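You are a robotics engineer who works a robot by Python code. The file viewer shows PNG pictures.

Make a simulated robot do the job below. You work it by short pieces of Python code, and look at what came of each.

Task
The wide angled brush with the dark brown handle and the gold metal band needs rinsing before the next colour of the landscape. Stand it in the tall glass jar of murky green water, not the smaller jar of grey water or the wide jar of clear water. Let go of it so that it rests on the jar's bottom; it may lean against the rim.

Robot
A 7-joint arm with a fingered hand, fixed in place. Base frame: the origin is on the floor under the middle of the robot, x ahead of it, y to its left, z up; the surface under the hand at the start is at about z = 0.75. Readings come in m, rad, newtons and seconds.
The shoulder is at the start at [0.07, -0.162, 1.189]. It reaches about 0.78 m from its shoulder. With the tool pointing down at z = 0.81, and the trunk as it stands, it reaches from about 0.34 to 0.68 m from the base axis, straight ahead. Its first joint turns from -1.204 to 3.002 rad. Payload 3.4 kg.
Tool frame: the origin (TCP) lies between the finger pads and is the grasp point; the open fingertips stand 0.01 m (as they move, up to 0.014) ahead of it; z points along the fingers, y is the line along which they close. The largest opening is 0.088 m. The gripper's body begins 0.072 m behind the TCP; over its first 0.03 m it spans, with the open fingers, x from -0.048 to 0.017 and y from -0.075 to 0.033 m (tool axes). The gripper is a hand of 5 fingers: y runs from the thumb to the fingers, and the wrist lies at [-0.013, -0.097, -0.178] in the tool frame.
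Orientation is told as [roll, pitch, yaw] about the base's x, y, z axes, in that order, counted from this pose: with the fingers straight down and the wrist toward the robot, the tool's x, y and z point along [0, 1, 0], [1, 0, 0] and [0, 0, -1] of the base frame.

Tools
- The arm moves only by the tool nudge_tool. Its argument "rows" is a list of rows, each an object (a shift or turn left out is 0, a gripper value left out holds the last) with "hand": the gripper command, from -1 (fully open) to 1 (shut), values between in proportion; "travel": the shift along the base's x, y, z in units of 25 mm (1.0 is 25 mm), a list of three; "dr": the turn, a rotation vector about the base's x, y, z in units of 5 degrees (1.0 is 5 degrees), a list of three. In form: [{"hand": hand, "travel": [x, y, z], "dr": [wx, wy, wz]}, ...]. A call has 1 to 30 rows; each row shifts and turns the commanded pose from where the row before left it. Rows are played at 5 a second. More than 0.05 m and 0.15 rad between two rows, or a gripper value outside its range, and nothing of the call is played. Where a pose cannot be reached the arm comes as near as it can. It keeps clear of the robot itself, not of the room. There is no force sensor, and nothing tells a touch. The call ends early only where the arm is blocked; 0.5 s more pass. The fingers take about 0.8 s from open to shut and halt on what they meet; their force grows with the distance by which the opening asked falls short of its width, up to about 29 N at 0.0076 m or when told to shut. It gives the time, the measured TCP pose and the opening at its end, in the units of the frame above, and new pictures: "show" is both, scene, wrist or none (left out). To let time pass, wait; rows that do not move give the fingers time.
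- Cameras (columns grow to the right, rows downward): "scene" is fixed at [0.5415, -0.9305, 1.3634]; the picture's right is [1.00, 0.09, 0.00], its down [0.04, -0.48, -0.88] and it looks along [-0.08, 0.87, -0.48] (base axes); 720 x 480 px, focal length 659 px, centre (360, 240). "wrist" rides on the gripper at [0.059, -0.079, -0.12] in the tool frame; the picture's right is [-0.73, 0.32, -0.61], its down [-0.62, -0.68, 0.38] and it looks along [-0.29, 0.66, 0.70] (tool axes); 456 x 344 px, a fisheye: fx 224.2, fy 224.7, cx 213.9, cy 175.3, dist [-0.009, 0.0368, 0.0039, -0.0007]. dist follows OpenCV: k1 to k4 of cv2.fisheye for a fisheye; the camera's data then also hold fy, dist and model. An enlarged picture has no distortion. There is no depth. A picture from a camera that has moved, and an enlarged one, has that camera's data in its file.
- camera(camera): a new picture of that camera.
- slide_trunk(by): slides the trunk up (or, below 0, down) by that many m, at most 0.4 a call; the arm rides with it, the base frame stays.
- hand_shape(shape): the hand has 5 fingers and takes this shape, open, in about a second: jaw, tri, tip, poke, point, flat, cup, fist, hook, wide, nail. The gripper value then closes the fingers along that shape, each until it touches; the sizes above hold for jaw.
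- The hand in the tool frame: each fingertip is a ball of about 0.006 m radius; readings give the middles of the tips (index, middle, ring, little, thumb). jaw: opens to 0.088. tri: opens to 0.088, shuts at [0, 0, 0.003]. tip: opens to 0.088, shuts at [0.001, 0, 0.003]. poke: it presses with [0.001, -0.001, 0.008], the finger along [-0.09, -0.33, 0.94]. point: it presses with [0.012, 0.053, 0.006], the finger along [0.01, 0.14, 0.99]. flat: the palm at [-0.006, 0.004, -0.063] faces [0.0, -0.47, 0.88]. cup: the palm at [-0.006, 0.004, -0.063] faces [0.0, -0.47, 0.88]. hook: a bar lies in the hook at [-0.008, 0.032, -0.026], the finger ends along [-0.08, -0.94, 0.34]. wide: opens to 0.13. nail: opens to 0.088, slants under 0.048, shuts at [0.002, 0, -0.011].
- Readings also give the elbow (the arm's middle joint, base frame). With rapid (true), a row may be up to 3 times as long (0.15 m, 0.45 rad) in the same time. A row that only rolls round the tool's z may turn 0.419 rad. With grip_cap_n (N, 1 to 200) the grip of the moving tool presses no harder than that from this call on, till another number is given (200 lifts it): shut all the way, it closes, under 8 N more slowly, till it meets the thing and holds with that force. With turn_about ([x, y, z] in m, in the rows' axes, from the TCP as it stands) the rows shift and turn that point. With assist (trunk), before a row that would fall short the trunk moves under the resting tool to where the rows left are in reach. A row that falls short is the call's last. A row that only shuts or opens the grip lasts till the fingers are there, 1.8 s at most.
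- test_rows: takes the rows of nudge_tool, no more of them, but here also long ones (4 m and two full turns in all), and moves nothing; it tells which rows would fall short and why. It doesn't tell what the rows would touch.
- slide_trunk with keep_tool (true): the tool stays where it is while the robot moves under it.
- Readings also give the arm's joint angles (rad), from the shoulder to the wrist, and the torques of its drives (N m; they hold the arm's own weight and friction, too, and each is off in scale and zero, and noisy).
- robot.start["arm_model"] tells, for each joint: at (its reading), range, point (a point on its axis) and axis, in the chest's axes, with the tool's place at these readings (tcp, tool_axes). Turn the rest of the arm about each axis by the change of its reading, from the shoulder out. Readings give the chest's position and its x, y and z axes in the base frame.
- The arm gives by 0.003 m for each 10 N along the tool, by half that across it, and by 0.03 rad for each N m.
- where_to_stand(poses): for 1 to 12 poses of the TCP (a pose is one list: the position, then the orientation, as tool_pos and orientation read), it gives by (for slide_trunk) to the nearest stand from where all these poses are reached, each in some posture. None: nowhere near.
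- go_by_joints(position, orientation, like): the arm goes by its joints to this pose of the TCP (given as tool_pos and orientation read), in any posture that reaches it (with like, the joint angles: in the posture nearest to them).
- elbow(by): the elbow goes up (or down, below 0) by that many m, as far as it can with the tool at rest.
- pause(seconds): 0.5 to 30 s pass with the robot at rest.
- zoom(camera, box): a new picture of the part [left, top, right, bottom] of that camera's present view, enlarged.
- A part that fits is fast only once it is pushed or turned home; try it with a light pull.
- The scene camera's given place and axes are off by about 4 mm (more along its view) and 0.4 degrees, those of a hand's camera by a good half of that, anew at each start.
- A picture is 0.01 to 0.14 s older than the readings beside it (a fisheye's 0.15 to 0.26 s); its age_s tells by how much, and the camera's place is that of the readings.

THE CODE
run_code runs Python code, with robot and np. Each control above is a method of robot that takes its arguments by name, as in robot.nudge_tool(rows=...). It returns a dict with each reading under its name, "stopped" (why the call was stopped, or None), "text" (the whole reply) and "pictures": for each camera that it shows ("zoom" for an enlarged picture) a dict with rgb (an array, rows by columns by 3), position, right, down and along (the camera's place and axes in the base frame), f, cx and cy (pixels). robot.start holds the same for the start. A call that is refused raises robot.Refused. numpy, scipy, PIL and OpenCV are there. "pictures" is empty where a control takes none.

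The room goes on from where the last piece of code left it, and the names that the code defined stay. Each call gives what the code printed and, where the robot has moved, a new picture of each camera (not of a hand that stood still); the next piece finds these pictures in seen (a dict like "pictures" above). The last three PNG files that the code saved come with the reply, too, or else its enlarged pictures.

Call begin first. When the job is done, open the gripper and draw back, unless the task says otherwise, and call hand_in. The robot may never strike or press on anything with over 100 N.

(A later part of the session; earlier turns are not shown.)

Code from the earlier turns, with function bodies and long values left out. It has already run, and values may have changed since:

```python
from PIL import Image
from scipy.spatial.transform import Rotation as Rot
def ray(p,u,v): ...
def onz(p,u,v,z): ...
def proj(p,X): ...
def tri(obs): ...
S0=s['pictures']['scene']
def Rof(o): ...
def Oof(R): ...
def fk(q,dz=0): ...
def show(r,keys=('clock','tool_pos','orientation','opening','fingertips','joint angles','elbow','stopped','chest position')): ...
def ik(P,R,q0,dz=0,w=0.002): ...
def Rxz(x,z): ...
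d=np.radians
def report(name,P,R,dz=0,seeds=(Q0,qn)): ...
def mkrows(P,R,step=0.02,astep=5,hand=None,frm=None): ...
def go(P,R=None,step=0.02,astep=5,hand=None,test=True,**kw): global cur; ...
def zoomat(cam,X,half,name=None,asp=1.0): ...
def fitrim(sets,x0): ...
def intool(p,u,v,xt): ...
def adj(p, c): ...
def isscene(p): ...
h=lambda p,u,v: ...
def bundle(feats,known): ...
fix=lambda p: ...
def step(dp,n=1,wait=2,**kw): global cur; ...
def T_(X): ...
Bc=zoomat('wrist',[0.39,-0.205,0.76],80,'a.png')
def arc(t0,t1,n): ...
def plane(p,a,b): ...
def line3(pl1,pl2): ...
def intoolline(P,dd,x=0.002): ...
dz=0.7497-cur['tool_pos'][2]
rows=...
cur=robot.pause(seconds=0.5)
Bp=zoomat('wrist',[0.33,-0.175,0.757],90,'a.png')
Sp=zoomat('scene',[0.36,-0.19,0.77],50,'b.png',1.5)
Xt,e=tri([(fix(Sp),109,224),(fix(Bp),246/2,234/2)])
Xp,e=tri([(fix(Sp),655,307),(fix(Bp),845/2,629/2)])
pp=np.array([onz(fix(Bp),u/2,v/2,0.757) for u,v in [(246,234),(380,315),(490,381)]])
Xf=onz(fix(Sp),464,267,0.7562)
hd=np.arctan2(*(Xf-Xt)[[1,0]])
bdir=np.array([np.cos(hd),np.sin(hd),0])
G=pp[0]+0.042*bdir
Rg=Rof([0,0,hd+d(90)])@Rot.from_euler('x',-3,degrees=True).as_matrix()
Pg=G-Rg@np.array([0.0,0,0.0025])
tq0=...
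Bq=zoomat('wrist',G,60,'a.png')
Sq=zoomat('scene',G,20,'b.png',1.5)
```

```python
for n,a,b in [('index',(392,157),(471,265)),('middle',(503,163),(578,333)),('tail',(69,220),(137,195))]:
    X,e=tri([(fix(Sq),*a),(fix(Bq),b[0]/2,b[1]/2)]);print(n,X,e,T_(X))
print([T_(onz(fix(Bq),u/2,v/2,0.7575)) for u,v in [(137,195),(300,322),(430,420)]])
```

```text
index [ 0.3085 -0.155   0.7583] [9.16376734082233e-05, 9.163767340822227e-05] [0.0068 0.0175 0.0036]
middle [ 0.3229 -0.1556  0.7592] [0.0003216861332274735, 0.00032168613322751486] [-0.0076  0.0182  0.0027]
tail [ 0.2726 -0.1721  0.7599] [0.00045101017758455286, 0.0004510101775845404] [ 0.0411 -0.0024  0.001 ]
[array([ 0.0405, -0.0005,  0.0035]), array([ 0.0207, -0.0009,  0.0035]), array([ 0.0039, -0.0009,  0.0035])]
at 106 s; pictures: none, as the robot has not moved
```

```python
rv=Rof(cur['orientation'])[:,0]*1.5/5
cur=robot.nudge_tool(rows=[{'dr':(rv/2).tolist(),'travel':[0,-0.0003/0.025,0.0008/0.025]}]*2+[{'travel':[0,0,0]}]*3)
show(cur,('tool_pos','orientation','joint torques','fingertips'))
cur=robot.nudge_tool(rows=[{'hand':0.62},{'hand':0.7},{'hand':0.78},{'hand':1.0}],grip_cap_n=10)
show(cur,('opening','fingertips'))
cur=robot.pause(seconds=1.5)
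show(cur,('tool_pos','orientation','joint torques','fingertips','opening'))
Br=zoomat('wrist',G,60,'a.png')
Sr=zoomat('scene',G,20,'b.png',1.5)
Sr2=zoomat('scene',[0.36,-0.19,0.77],50,'c.png',1.5)
```

```text
tool_pos [0.3141, -0.1735, 0.7609]
orientation [-0.002, -0.029, 1.487]
joint torques [5.69, 6.73, 3.39, 1.97, 0.02, -0.05, 0.07]
fingertips [[0.0071, 0.0176, 0.0033], [-0.008, 0.0174, 0.003], [-0.0212, -0.0053, -0.0456], [-0.0307, -0.0071, -0.0524], [-0.0002, -0.019, 0.0032]]
opening 0.0098
fingertips [[0.0069, 0.0077, 0.0019], [-0.0065, 0.0097, 0.0019], [-0.0196, -0.0054, -0.0537], [-0.0298, -0.0043, -0.0591], [-0.0005, -0.0061, 0.0007]]
tool_pos [0.3132, -0.1736, 0.7615]
orientation [-0.005, -0.031, 1.486]
joint torques [4.94, 6.14, 3.09, 1.45, -0.13, -0.13, -0.03]
fingertips [[0.0078, 0.0053, 0.002], [-0.0077, 0.0078, 0.0026], [-0.0205, -0.0051, -0.0516], [-0.0312, -0.0067, -0.0563], [0.0005, -0.003, 0.0012]]
opening 0.0073
at 110 s; pictures: scene, wrist, a.png, b.png, c.png
```

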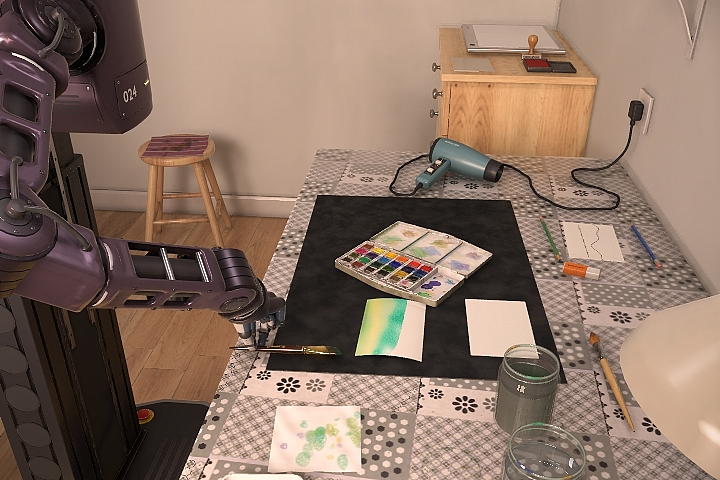

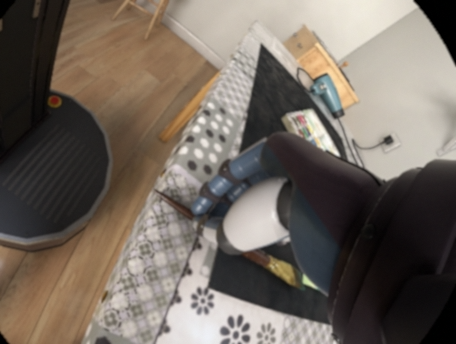

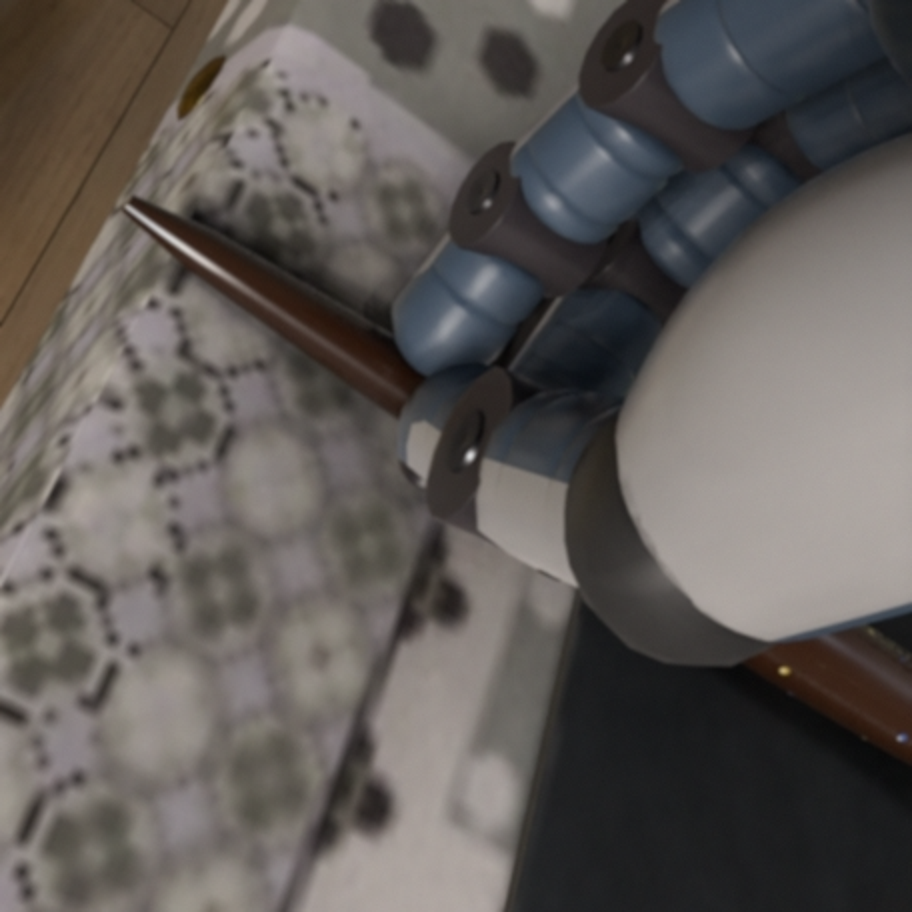

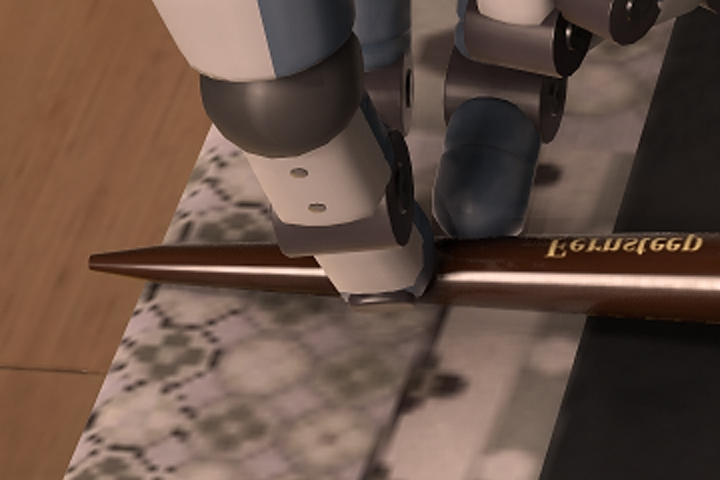

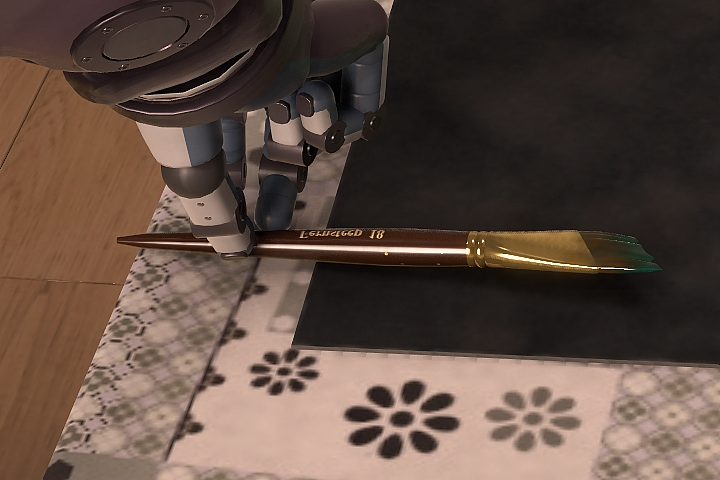

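```python
cur=robot.nudge_tool(rows=[{'hand':0.85},{'hand':0.8},{'hand':0.72},{'hand':0.64},{'hand':0.56},{'hand':0.48},{'hand':0.48},{'hand':0.48}]);show(cur,('opening','fingertips'))
step([0,0,0.03],5,wait=0)
cur=robot.hand_shape(shape='nail')
cur=robot.nudge_tool(rows=[{'hand':0.45}]*3,grip_cap_n=5)
cur=robot.pause(seconds=0.5);show(cur,('tool_pos','opening','fingertips'))
Bs=zoomat('wrist',[0.33,-0.175,0.757],90,'a.png')
Ss=zoomat('scene',[0.36,-0.19,0.77],50,'b.png',1.5)
```

```text
opening 0.022
fingertips [[0.0068, 0.0161, 0.003], [-0.0068, 0.0165, 0.0033], [-0.0211, -0.0059, -0.0465], [-0.0315, -0.0067, -0.0519], [0.0004, -0.019, 0.0026]]
[ 0.3142 -0.1739  0.7906] [-0.23 -1.66 85.26] [6.11, 5.95, 3.99, 2.21, 0.35, -0.21, -0.01] [[0.0068, 0.0161, 0.003], [-0.0068, 0.0165, 0.0033], [0.0, -0.0179, 0.0017]] None
tool_pos [0.3144, -0.1739, 0.7904]
opening 0.0239
fingertips [[0.0025, 0.0182, -0.0111], [-0.0067, -0.0031, -0.0399], [-0.0211, -0.0059, -0.0465], [-0.0296, -0.0072, -0.0519], [0.0013, -0.0187, -0.0116]]
at 118 s; pictures: scene, wrist, a.png, b.png
```

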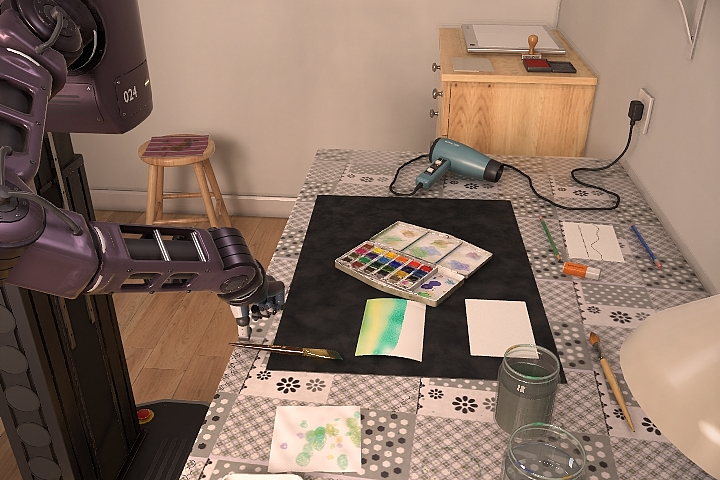

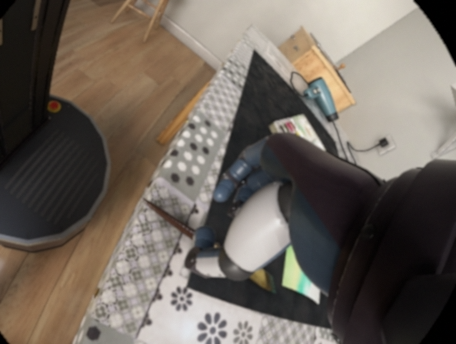

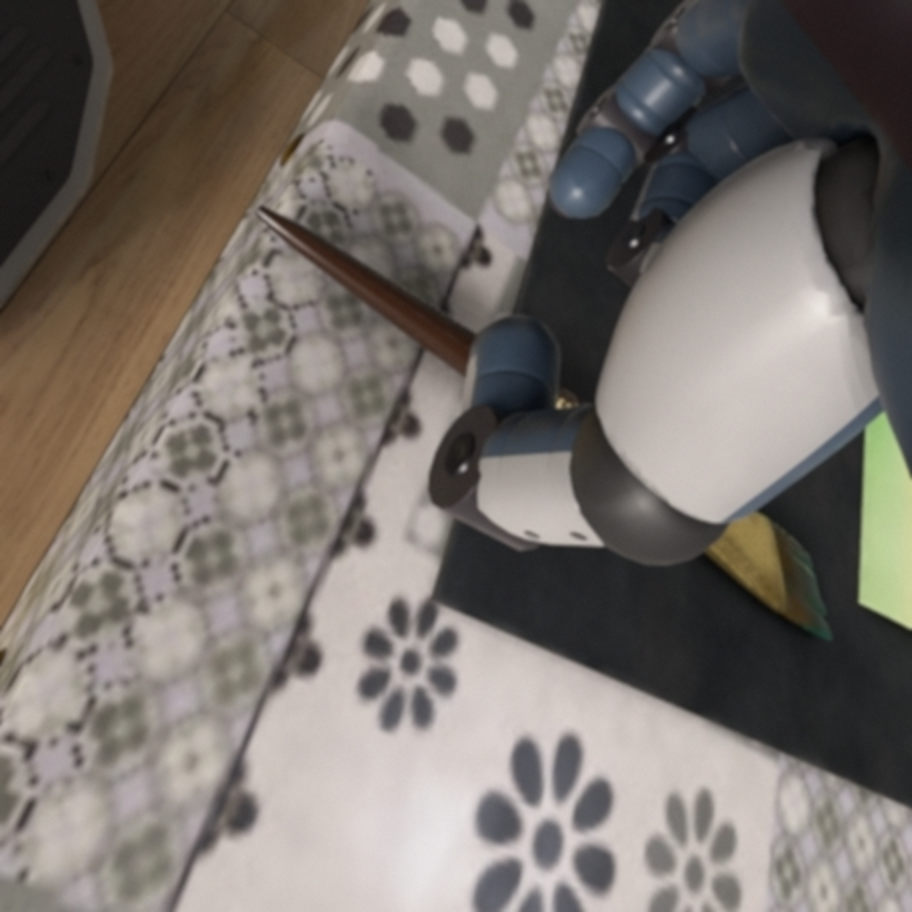

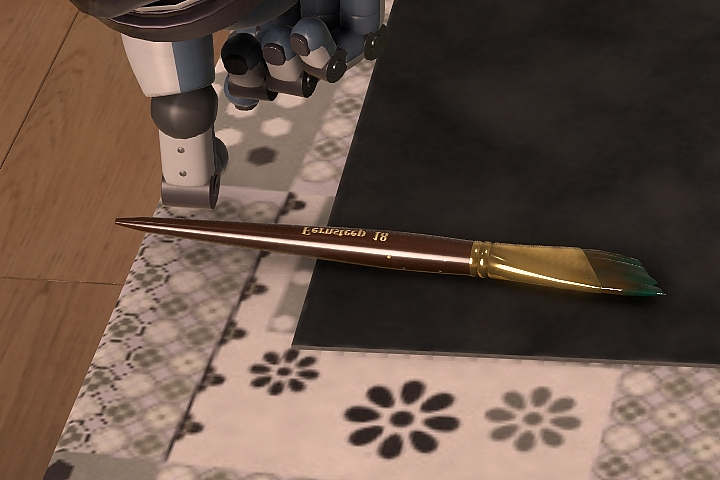

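```python
Xt,e=tri([(fix(Ss),115,221),(fix(Bs),259/2,210/2)]);print('tail',Xt,e)
Xp,e=tri([(fix(Ss),666,294),(fix(Bs),832/2,640/2)]);print('tip',Xp,e,np.linalg.norm(Xp-Xt))
pp=np.array([onz(fix(Bs),u/2,v/2,0.758) for u,v in [(259,210),(370,288),(462,351)]]);print(pp)
Xf=onz(fix(Ss),473,258,0.7562);print(Xf)
hd=np.arctan2(*(Xf-Xt)[[1,0]]);print(np.degrees(hd),np.degrees(np.arctan2(*(pp[2]-pp[0])[[1,0]])))
bdir=np.array([np.cos(hd),np.sin(hd),0])
G=pp[0]+0.044*bdir;print(G)
Rg=Rof([0,0,hd+d(90)])@Rot.from_euler('x',-1,degrees=True).as_matrix()
PIN=np.array([0.002,-0.002,-0.011])
ss=lambda t:(lambda u:u*u*(3-2*u))(np.clip(t,0,1))
def turnpath(P0,Rs,a=8,phi=40,Pend=(0.52,-0.28),n=26,Lb=0.13):
    pin0=P0+Rs@PIN
    yaz=np.degrees(np.arctan2(Rs[1,1],Rs[0,1]))
    out=[]
    for i in range(n+1):
        t=i/n
        th=d(90-a)*(0.5*ss(t/0.85)+0.5*min(t/0.85,1)); ps=d(phi-90-yaz)*(0.5*ss(t)+0.5*t)
        R=Rot.from_euler('z',ps).as_matrix()@Rs@Rot.from_euler('y',th).as_matrix()
        pin=pin0.copy();pin[:2]+=(np.array(Pend)-pin0[:2])*ss(t)
        pin[2]=pin0[2]+Lb*np.sin(min(th+d(a)*min(1,t*4),np.pi/2))+0.022*min(1,t*6)
        out.append((pin-R@PIN,R))
    return out
def path2rows(path):
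    return [{'travel':((b[0]-a_[0])/0.025).tolist(),'dr':(np.degrees(Rot.from_matrix(b[1]@a_[1].T).as_rotvec())/5).tolist()} for a_,b in zip(path[:-1],path[1:])]
Pg=G-Rg@np.array([0.002,-0.0003,-0.0113]);Pg[2]=0.7475
path=turnpath(Pg,Rg)
q=np.array(cur['joint angles'])
for P,R in path[::2]:
    q,e=ik(P,R,q);_,_,pts=fk(q)
    b=R@np.array([-np.cos(d(8)),0,np.sin(d(8))])
    print(P.round(3),'tip',(P+R@PIN+0.13*b).round(3),q.round(2),'%.4f'%e,'wr',pts[5].round(2),'el',pts[3].round(2))
rows=path2rows(path);print(max(np.linalg.norm(r['dr']) for r in rows)*5)
print(robot.test_rows(rows=mkrows(Pg,Rg,0.1,20)+rows)['text'])
```

```text
tail [ 0.2737 -0.1684  0.7581] [0.0007476440317439841, 0.0007476440317440135]
tip [ 0.4458 -0.1846  0.7545] [0.0001474694646079158, 0.00014746946460787076] 0.1729001328205604
[[ 0.2743 -0.1677  0.758 ]
 [ 0.3001 -0.1696  0.758 ]
 [ 0.3234 -0.171   0.758 ]]
[ 0.3857 -0.1751  0.7562]
-3.4516102615303015 -3.9063574909567724
[ 0.3182 -0.1703  0.758 ]
[ 0.32  -0.17   0.748] tip [ 0.447 -0.179  0.74 ] [ 0.61  1.12 -1.36  1.88 -1.54  0.63  2.05] 0.0000 wr [ 0.33 -0.27  0.92] el [ 0.17 -0.43  1.06]
[ 0.323 -0.172  0.774] tip [ 0.447 -0.195  0.756] [ 0.65  1.16 -1.34  1.93 -1.52  0.67  2.22] 0.0000 wr [ 0.33 -0.27  0.95] el [ 0.17 -0.43  1.07]
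[ 0.332 -0.177  0.803] tip [ 0.448 -0.217  0.772] [ 0.69  1.2  -1.31  1.95 -1.43  0.72  2.36] 0.0000 wr [ 0.34 -0.29  0.97] el [ 0.16 -0.44  1.09]
[ 0.345 -0.184  0.826] tip [ 0.448 -0.241  0.779] [ 0.72  1.22 -1.27  1.91 -1.3   0.75  2.47] 0.0000 wr [ 0.36 -0.3   0.99] el [ 0.16 -0.44  1.1 ]
[ 0.363 -0.193  0.844] tip [ 0.446 -0.264  0.78 ] [ 0.72  1.24 -1.23  1.84 -1.13  0.76  2.55] 0.0000 wr [ 0.37 -0.33  1.  ] el [ 0.16 -0.45  1.1 ]
[ 0.383 -0.202  0.861] tip [ 0.443 -0.28   0.78 ] [ 0.7   1.26 -1.18  1.76 -0.95  0.74  2.61] 0.0000 wr [ 0.38 -0.35  1.  ] el [ 0.16 -0.45  1.1 ]
[ 0.407 -0.213  0.876] tip [ 0.442 -0.289  0.78 ] [ 0.64  1.27 -1.13  1.69 -0.74  0.68  2.64] 0.0000 wr [ 0.37 -0.38  0.99] el [ 0.15 -0.45  1.1 ]
[ 0.431 -0.224  0.888] tip [ 0.445 -0.291  0.78 ] [ 0.53  1.28 -1.04  1.65 -0.51  0.59  2.61] 0.0000 wr [ 0.37 -0.39  0.98] el [ 0.14 -0.45  1.1 ]
[ 0.456 -0.236  0.897] tip [ 0.455 -0.287  0.78 ] [ 0.37  1.26 -0.88  1.64 -0.27  0.47  2.53] 0.0000 wr [ 0.35 -0.4   0.96] el [ 0.13 -0.45  1.09]
[ 0.479 -0.247  0.902] tip [ 0.471 -0.281  0.78 ] [ 0.14  1.18 -0.63  1.65 -0.09  0.35  2.44] 0.0000 wr [ 0.34 -0.39  0.95] el [ 0.11 -0.44  1.06]
[ 0.499 -0.257  0.906] tip [ 0.49  -0.276  0.78 ] [-0.01  1.04 -0.38  1.66 -0.03  0.22  2.38] 0.0000 wr [ 0.34 -0.38  0.93] el [ 0.09 -0.42  1.02]
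[ 0.515 -0.266  0.907] tip [ 0.509 -0.275  0.78 ] [-0.08  0.86 -0.22  1.68 -0.05  0.1   2.33] 0.0000 wr [ 0.33 -0.36  0.92] el [ 0.08 -0.39  0.98]
[ 0.525 -0.272  0.907] tip [ 0.518 -0.28   0.78 ] [-0.1   0.74 -0.12  1.73 -0.1  -0.05  2.29] 0.0000 wr [ 0.33 -0.33  0.92] el [ 0.07 -0.37  0.96]
[ 0.529 -0.275  0.907] tip [ 0.521 -0.282  0.78 ] [-0.11  0.63 -0.06  1.77 -0.17 -0.17  2.26] 0.0000 wr [ 0.33 -0.31  0.92] el [ 0.07 -0.34  0.94]
7.935579468740988
every row is in reach
fingertips at the last pose, as now bent (base frame): [[0.533, -0.295, 0.911], [0.497, -0.298, 0.905], [0.489, -0.301, 0.892], [0.483, -0.305, 0.884], [0.509, -0.268, 0.909]]
at 118 s; pictures: scene, wrist
```

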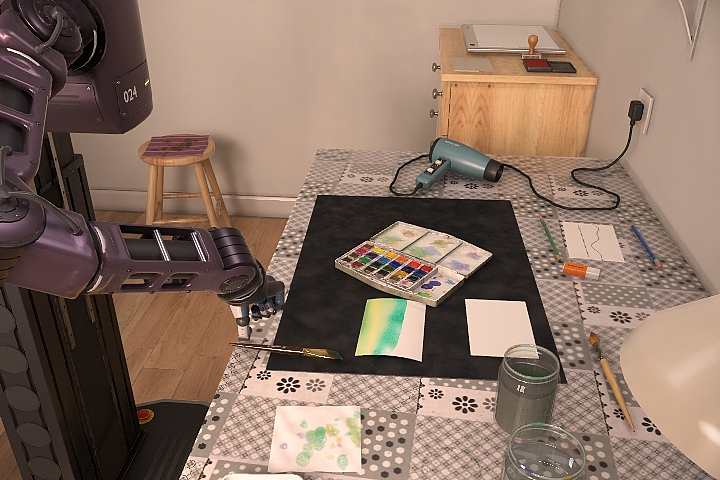

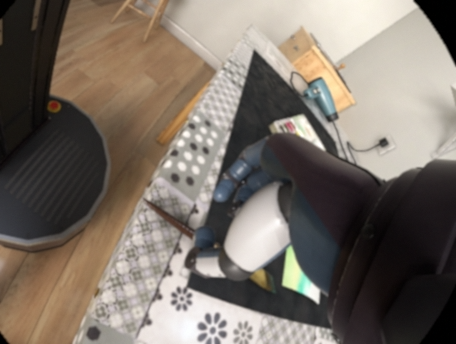

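```python
go(Pg+[0,0,0.005],Rg,step=0.008,astep=2.5)
step([0,0,-0.002]);step([0,0,-0.002]);tq0=np.array(cur['joint torques'])
for i in range(7):
    step([0,0,-0.001])
    tq=np.array(cur['joint torques'])
    if tq[4]-tq0[4]<-0.17 or (tq-tq0)[[2,3]].sum()<-1.3: print('contact',i);break
Bt=zoomat('wrist',G,60,'a.png')
St=zoomat('scene',G,20,'b.png',1.5)
```

```text
pos [ 0.3193 -0.1686  0.7512] ori [ 0.3 -1.1 86.3] open 0.0239 q [0.646, 1.124, -1.4, 1.895, -1.545, 0.623, 2.08] elbow [0.168, -0.4301, 1.0644]
[ 0.3196 -0.1701  0.7496] [ 0.17 -1.09 86.34] [6.03, 5.45, 3.68, 2.78, 0.24, -0.16, 0.06] [[0.0025, 0.0182, -0.0111], [-0.0067, -0.0031, -0.0399], [0.0013, -0.0187, -0.0116]] None
[ 0.3205 -0.1698  0.748 ] [ 0.17 -1.26 86.46] [5.87, 5.62, 3.96, 2.69, 0.19, -0.2, 0.07] [[0.0025, 0.0182, -0.0111], [-0.0067, -0.0031, -0.0399], [0.0013, -0.0187, -0.0116]] None
[ 0.3213 -0.1686  0.7471] [ 0.17 -1.2  86.46] [5.97, 5.4, 4.04, 2.51, 0.23, -0.18, 0.05] [[0.0025, 0.0182, -0.0111], [-0.0067, -0.0031, -0.0399], [0.0013, -0.0187, -0.0116]] None
[ 0.3194 -0.1706  0.7458] [ 0.17 -1.09 86.29] [5.7, 5.12, 3.9, 2.4, 0.28, -0.18, -0.01] [[0.0025, 0.0182, -0.0111], [-0.0067, -0.0031, -0.0399], [0.0013, -0.0187, -0.0116]] None
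[ 0.3197 -0.1704  0.7453] [ 0.17 -1.09 86.29] [5.83, 5.02, 3.81, 2.35, 0.26, -0.19, 0.0] [[0.0025, 0.0182, -0.0111], [-0.0067, -0.0031, -0.0399], [0.0013, -0.0187, -0.0116]] None
[ 0.321  -0.1684  0.744 ] [ 0.17 -1.09 86.29] [5.53, 5.71, 3.15, 2.42, 0.13, -0.05, 0.05] [[0.0025, 0.0182, -0.0111], [-0.0067, -0.0031, -0.0399], [0.0013, -0.0187, -0.0116]] None
[ 0.321  -0.1681  0.7442] [ 0.17 -1.2  86.29] [4.68, 5.55, 2.76, 1.51, -0.09, -0.15, -0.06] [[0.0025, 0.0182, -0.0111], [-0.0067, -0.0031, -0.0399], [0.0016, -0.0189, -0.0124]] None
contact 4
at 124 s; pictures: scene, wrist, a.png, b.png
```

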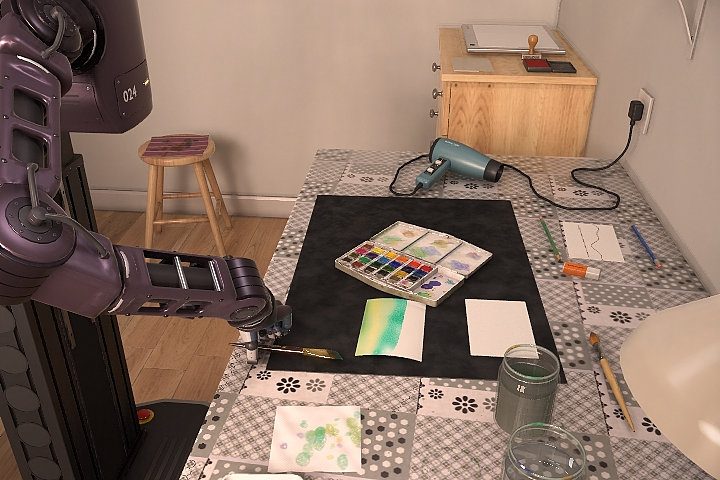

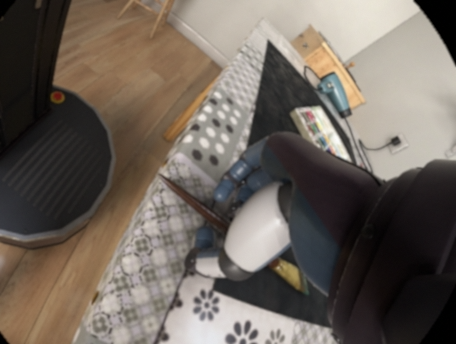

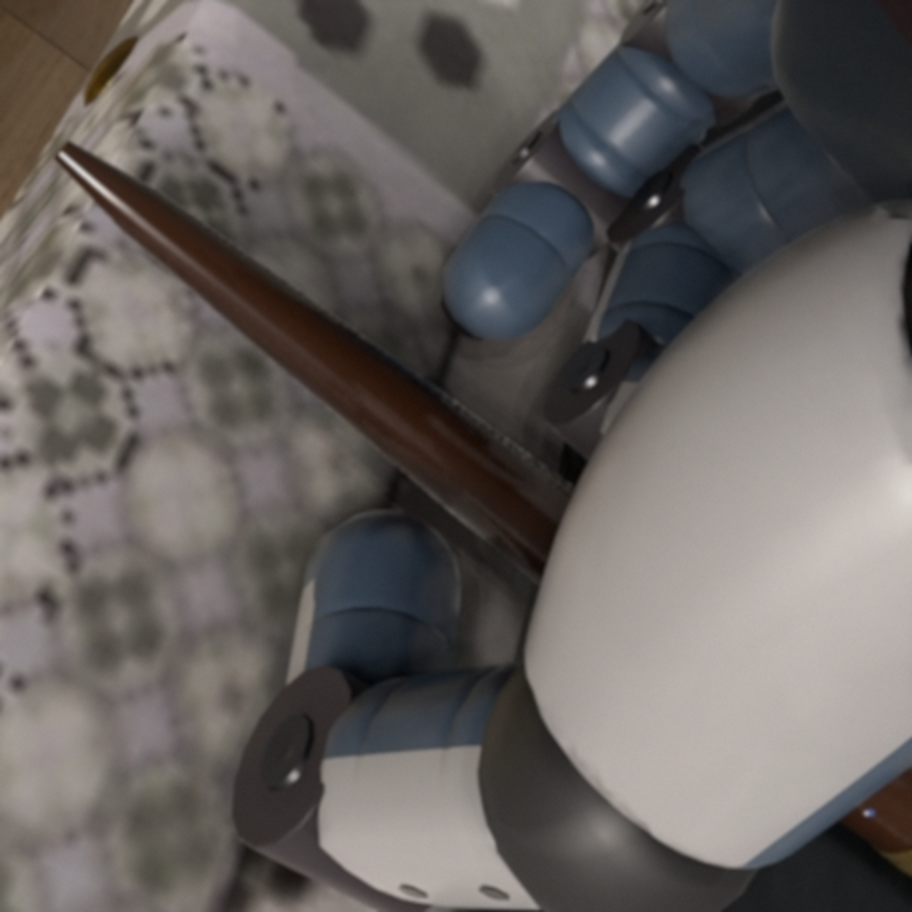

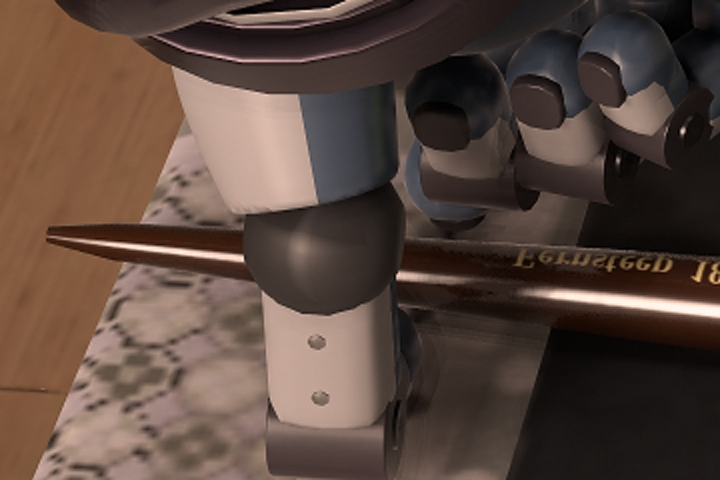

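```python
step([0,-0.0005,0.0023])
cur=robot.nudge_tool(rows=[{'hand':1.0}],grip_cap_n=5)
show(cur,('opening','fingertips'))
cur=robot.pause(seconds=2)
show(cur,('tool_pos','orientation','joint torques','fingertips','opening'))
Bu=zoomat('wrist',G,60,'a.png')
Su=zoomat('scene',G,20,'b.png',1.5)
Su2=zoomat('scene',[0.36,-0.19,0.77],50,'c.png',1.5)
```

```text
[ 0.3211 -0.1696  0.7463] [ 0.   -1.2  86.34] [5.75, 5.76, 3.52, 1.81, 0.07, -0.25, 0.02] [[0.001, 0.0181, -0.0102], [-0.0067, -0.0031, -0.0399], [0.0006, -0.0193, -0.0112]] None
opening 0.0132
fingertips [[0.0028, 0.0098, -0.0096], [-0.0067, -0.0031, -0.0399], [-0.0211, -0.0059, -0.0465], [-0.0296, -0.0072, -0.0519], [0.0025, -0.0144, -0.0103]]
tool_pos [0.3213, -0.1697, 0.7458]
orientation [0.003, -0.018, 1.506]
joint torques [5.99, 5.76, 3.65, 2.42, 0.19, -0.17, 0.04]
fingertips [[0.0038, 0.0027, -0.0118], [-0.0075, -0.0021, -0.0477], [-0.0215, -0.0049, -0.0526], [-0.0301, -0.0061, -0.0571], [0.0018, -0.0123, -0.0122]]
opening 0.0009
at 127 s; pictures: scene, wrist, a.png, b.png, c.png
```

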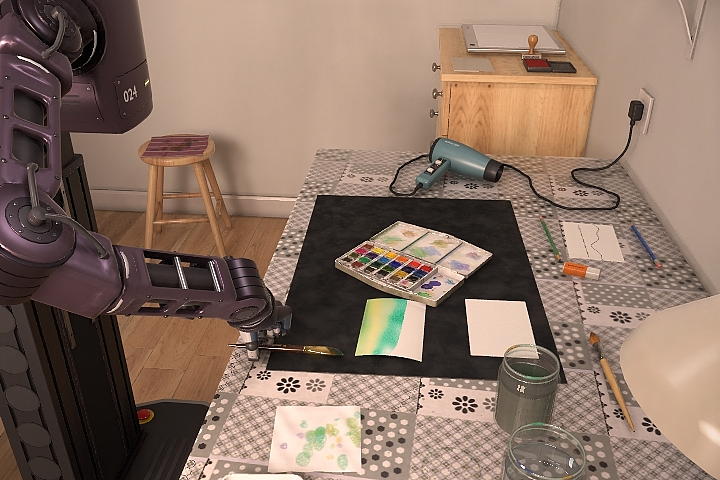

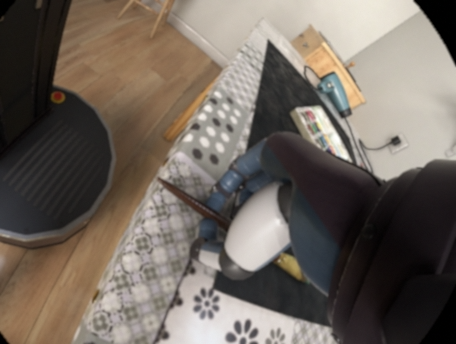

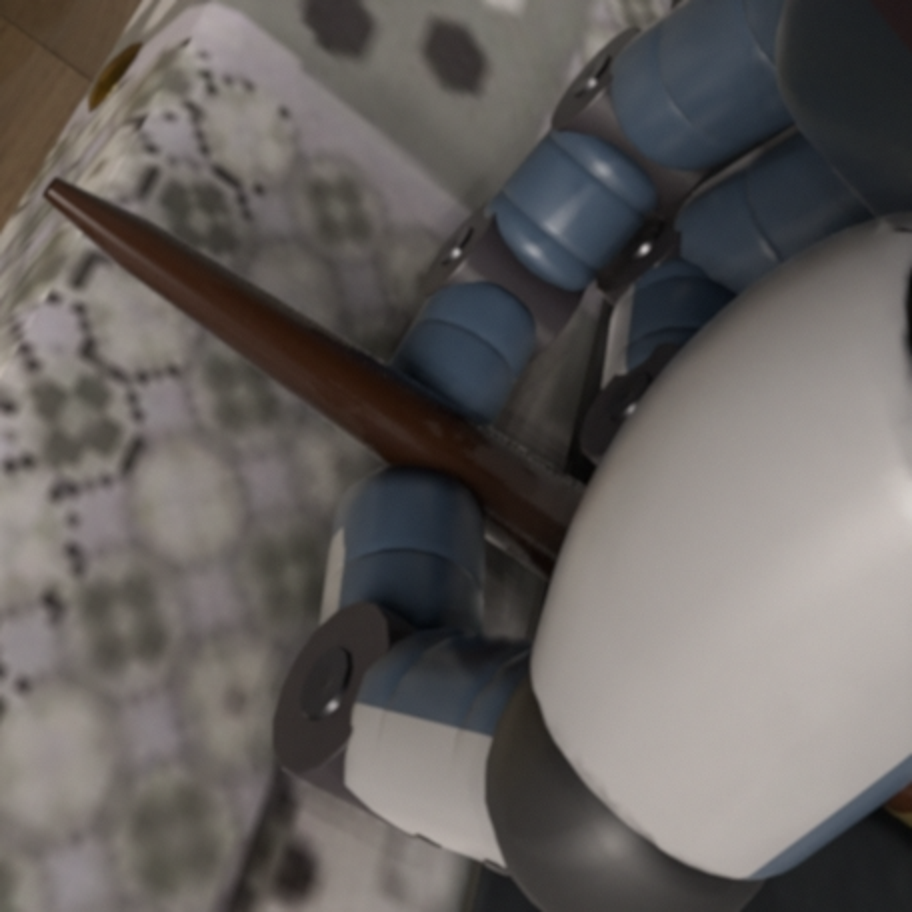

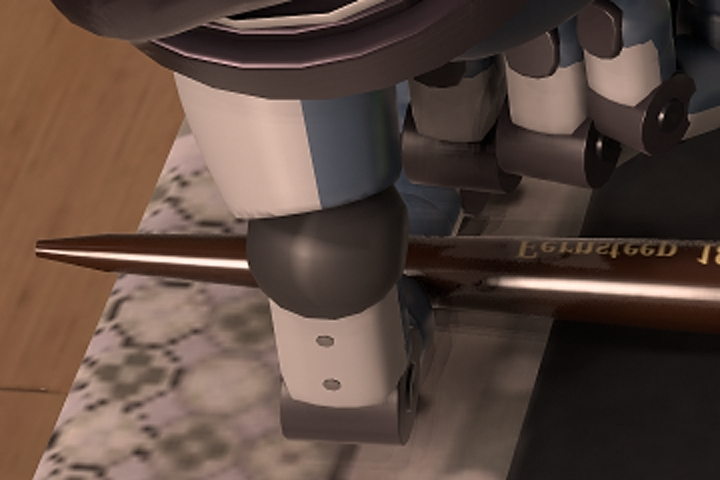

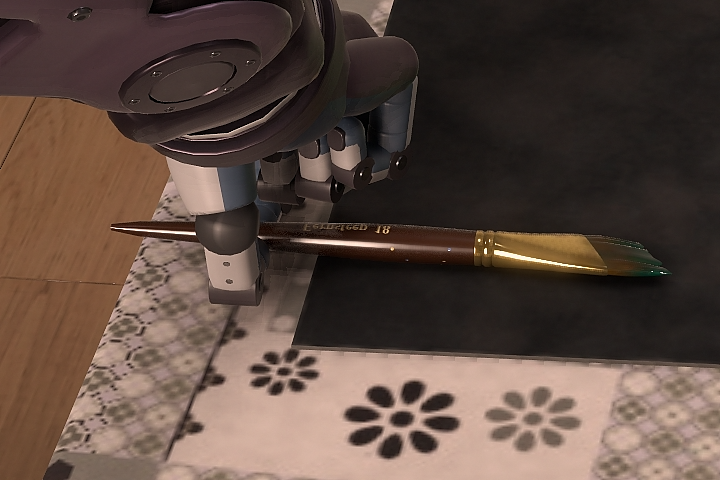

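```python
Xt,e=tri([(fix(Su),36,247),(fix(Bu),50/2,190/2)]);print('tail',Xt,e,T_(Xt))
cur=robot.nudge_tool(rows=[{'hand':1.0}]*4,grip_cap_n=9);show(cur,('opening','fingertips'))
Bv0=zoomat('wrist',G,60,'a.png')
step([0,0,0.015],3,wait=1);print(cur['opening'])
Sv1=zoomat('scene',[0.36,-0.19,0.77],50,None,1.5)
cur=robot.pause(seconds=1.5);show(cur,('opening','fingertips'))
Sv2=zoomat('scene',[0.36,-0.19,0.77],50,None,1.5)
Bv=zoomat('wrist',np.array(cur['tool_pos'])+[0.02,0,0],90,'b.png')
Image.fromarray(np.vstack([Sv1['rgb'][100:380],Sv2['rgb'][100:380]])).save('c.png')
```

```text
tail [ 0.274  -0.1736  0.7603] [0.0008108795543507998, 0.0008108795543507471] [ 0.047  -0.0067 -0.0145]
opening 0.0
fingertips [[0.0027, 0.002, -0.0108], [-0.0069, -0.0022, -0.049], [-0.0218, -0.0035, -0.0549], [-0.0313, -0.0051, -0.0587], [0.0018, -0.0123, -0.0122]]
[ 0.3207 -0.1691  0.7612] [ 0.17 -1.03 86.29] [6.33, 5.71, 4.18, 2.53, 0.32, -0.21, -0.01] [[0.0033, 0.0021, -0.0104], [-0.0069, -0.0022, -0.049], [0.0018, -0.0123, -0.0122]] None
0.0
opening 0.0
fingertips [[0.0036, 0.0015, -0.0114], [-0.0079, -0.0026, -0.0507], [-0.0218, -0.0035, -0.0549], [-0.0318, -0.0045, -0.0596], [0.0023, -0.0078, -0.0116]]
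at 131 s; pictures: scene, wrist, a.png, b.png, c.png
```

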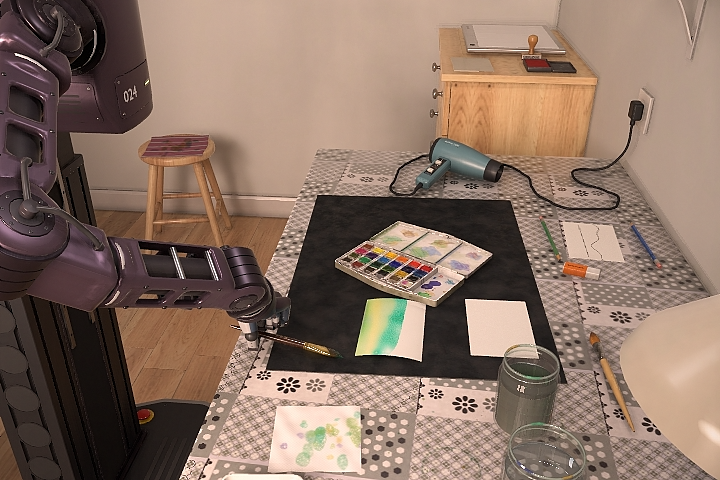

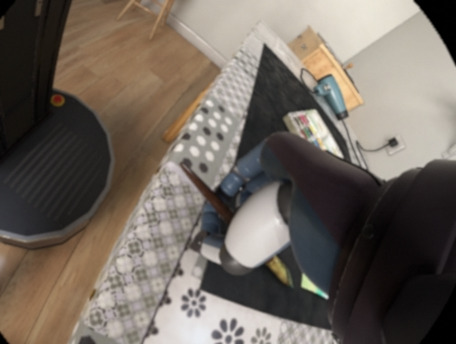

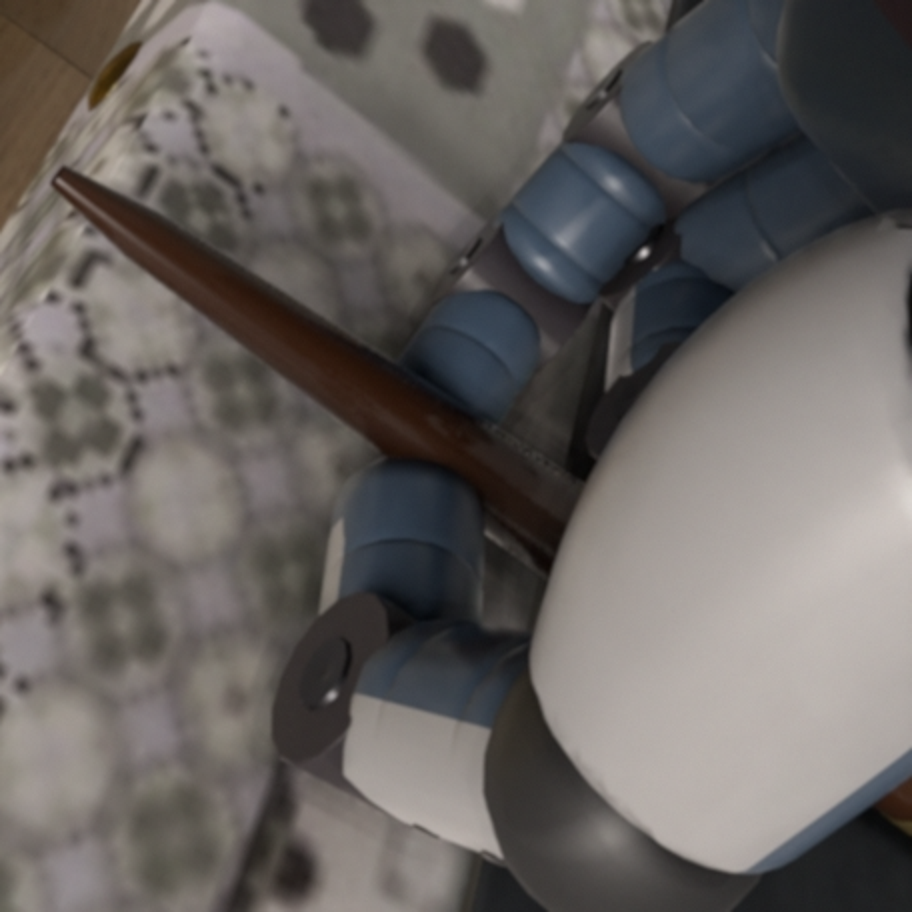

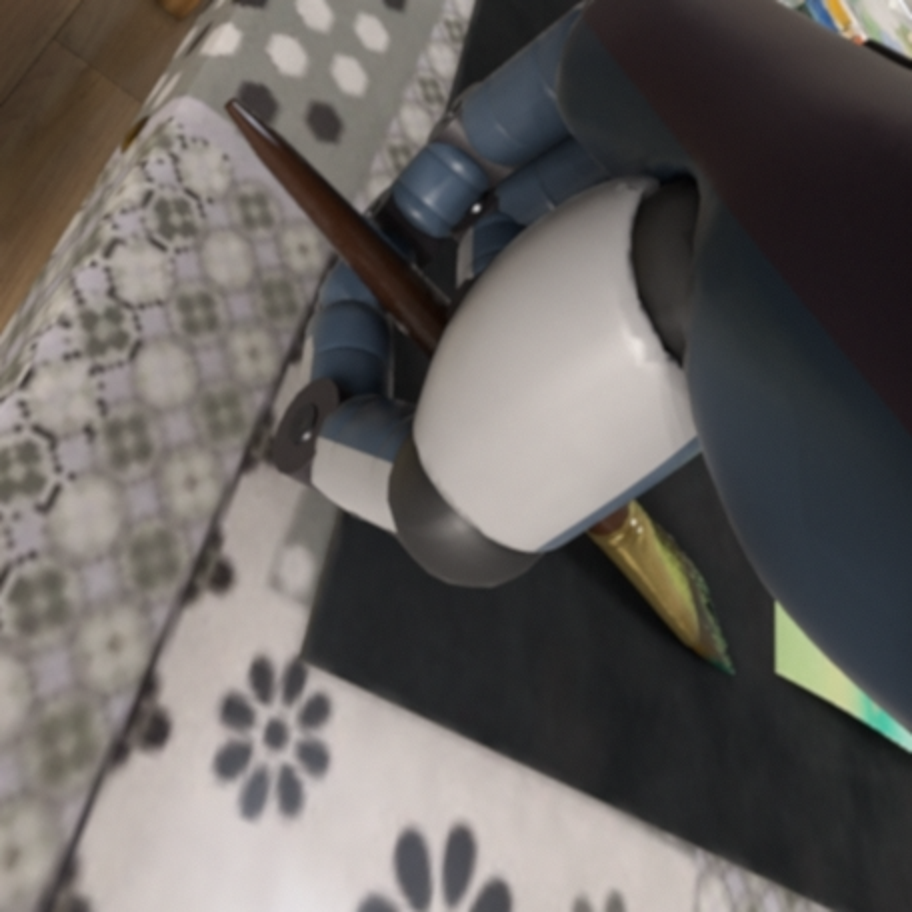

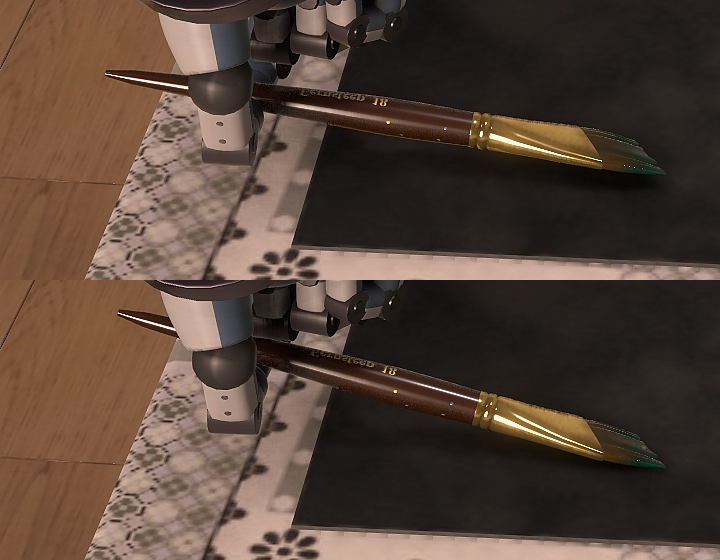

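```python
step([0,0,-0.015],5,wait=1)
cur=robot.nudge_tool(rows=[{'hand':float(h_)} for h_ in np.r_[np.linspace(0.95,0.42,12),0.42,0.42]],grip_cap_n=5);show(cur,('opening','fingertips'))
cur=robot.pause(seconds=0.7)
Bw=zoomat('wrist',np.array(cur['tool_pos'])+[0.02,0,0],90,'a.png')
Sw=zoomat('scene',[0.36,-0.19,0.77],50,'b.png',1.5)
```

```text
[ 0.3209 -0.1698  0.7454] [ 0.06 -1.15 86.46] [5.71, 5.11, 3.72, 2.2, 0.17, -0.27, 0.07] [[0.0036, 0.0015, -0.0114], [-0.0079, -0.0026, -0.0507], [0.0023, -0.0078, -0.0116]] None
opening 0.0265
fingertips [[0.002, 0.019, -0.011], [-0.0073, -0.0024, -0.0392], [-0.021, -0.0057, -0.0469], [-0.0311, -0.007, -0.0524], [0.0015, -0.0201, -0.012]]
at 136 s; pictures: scene, wrist, a.png, b.png
```

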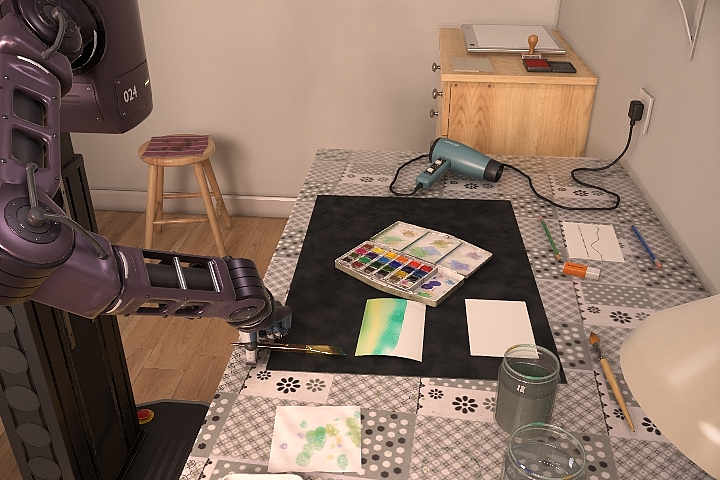

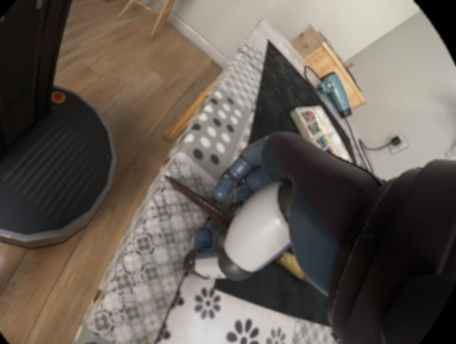

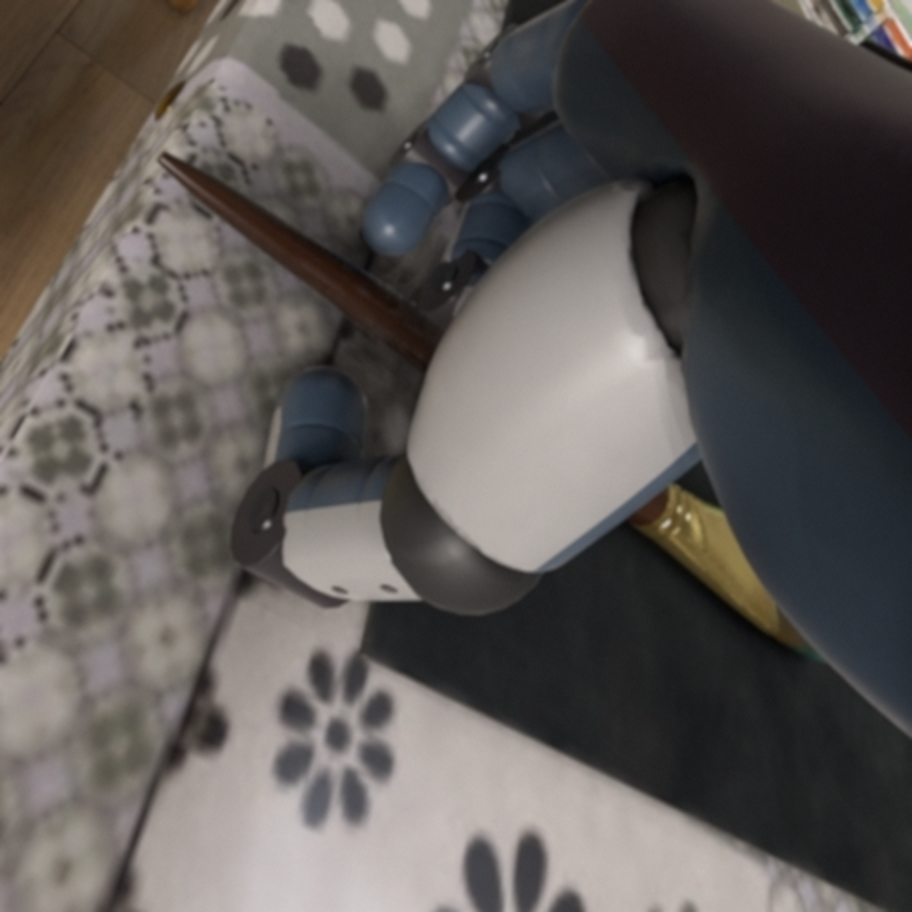

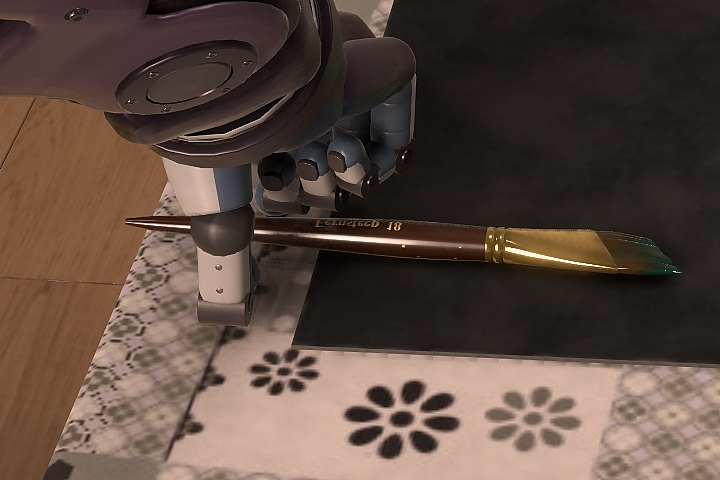

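```python
Xt,e=tri([(fix(Sw),125,220),(fix(Bw),162/2,158/2)]);print('tail',Xt,e,T_(Xt))
Xf,e=tri([(fix(Sw),487,245),(fix(Bw),655/2,506/2)]);print('ferr',Xf,e,T_(Xf))
hd=np.arctan2(*(Xf-Xt)[[1,0]]);print(np.degrees(hd))
u_=(Xf-Xt)/np.linalg.norm(Xf-Xt)
G=Xt+0.047*u_;print(G,T_(G))
```

```text
tail [ 0.2767 -0.1699  0.7592] [0.0001064991063523298, 0.00010649910635237807] [ 0.0441 -0.0027 -0.0138]
ferr [ 0.3891 -0.1691  0.7568] [0.00010095005089750626, 0.00010095005089752278] [-0.068   0.0051 -0.0116]
0.37917792619914764
[ 0.3237 -0.1696  0.7582] [-0.0027  0.0005 -0.0129]
at 136 s; pictures: none, as the robot has not moved
```

```python
Rr=Rof(cur['orientation'])
dp=Rr@(T_(G)-np.array([0.0025,-0.003,-0.0098]));print(dp)
step(dp,2)
cur=robot.nudge_tool(rows=[{'hand':1.0}],grip_cap_n=5)
show(cur,('opening','fingertips'))
cur=robot.pause(seconds=2.5)
show(cur,('tool_pos','orientation','joint torques','fingertips','opening'))
Bx=zoomat('wrist',G,60,'a.png')
Sx=zoomat('scene',G,20,'b.png',1.5)
Sx2=zoomat('scene',[0.36,-0.19,0.77],50,'c.png',1.5)
```

```text
[0.0055 0.0031 0.0031]
[ 0.3262 -0.1676  0.7478] [ 0.11 -1.09 86.34] [6.39, 5.07, 3.8, 2.34, 0.18, -0.27, 0.02] [[0.002, 0.019, -0.011], [-0.0073, -0.0024, -0.0392], [0.0015, -0.0201, -0.012]] None
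opening 0.0039
fingertips [[0.0049, 0.0022, -0.0116], [-0.0073, -0.0034, -0.0422], [-0.0214, -0.0063, -0.049], [-0.0296, -0.007, -0.0538], [0.0024, -0.0131, -0.0115]]
tool_pos [0.3262, -0.1675, 0.7477]
orientation [0.002, -0.019, 1.507]
joint torques [6.25, 5.46, 3.87, 2.64, 0.26, -0.21, 0.02]
fingertips [[0.0029, 0.003, -0.0101], [-0.0069, -0.0016, -0.0473], [-0.0207, -0.0053, -0.0545], [-0.0315, -0.0065, -0.0582], [0.0024, -0.0131, -0.0115]]
opening 0.0007
at 142 s; pictures: scene, wrist, a.png, b.png, c.png
```

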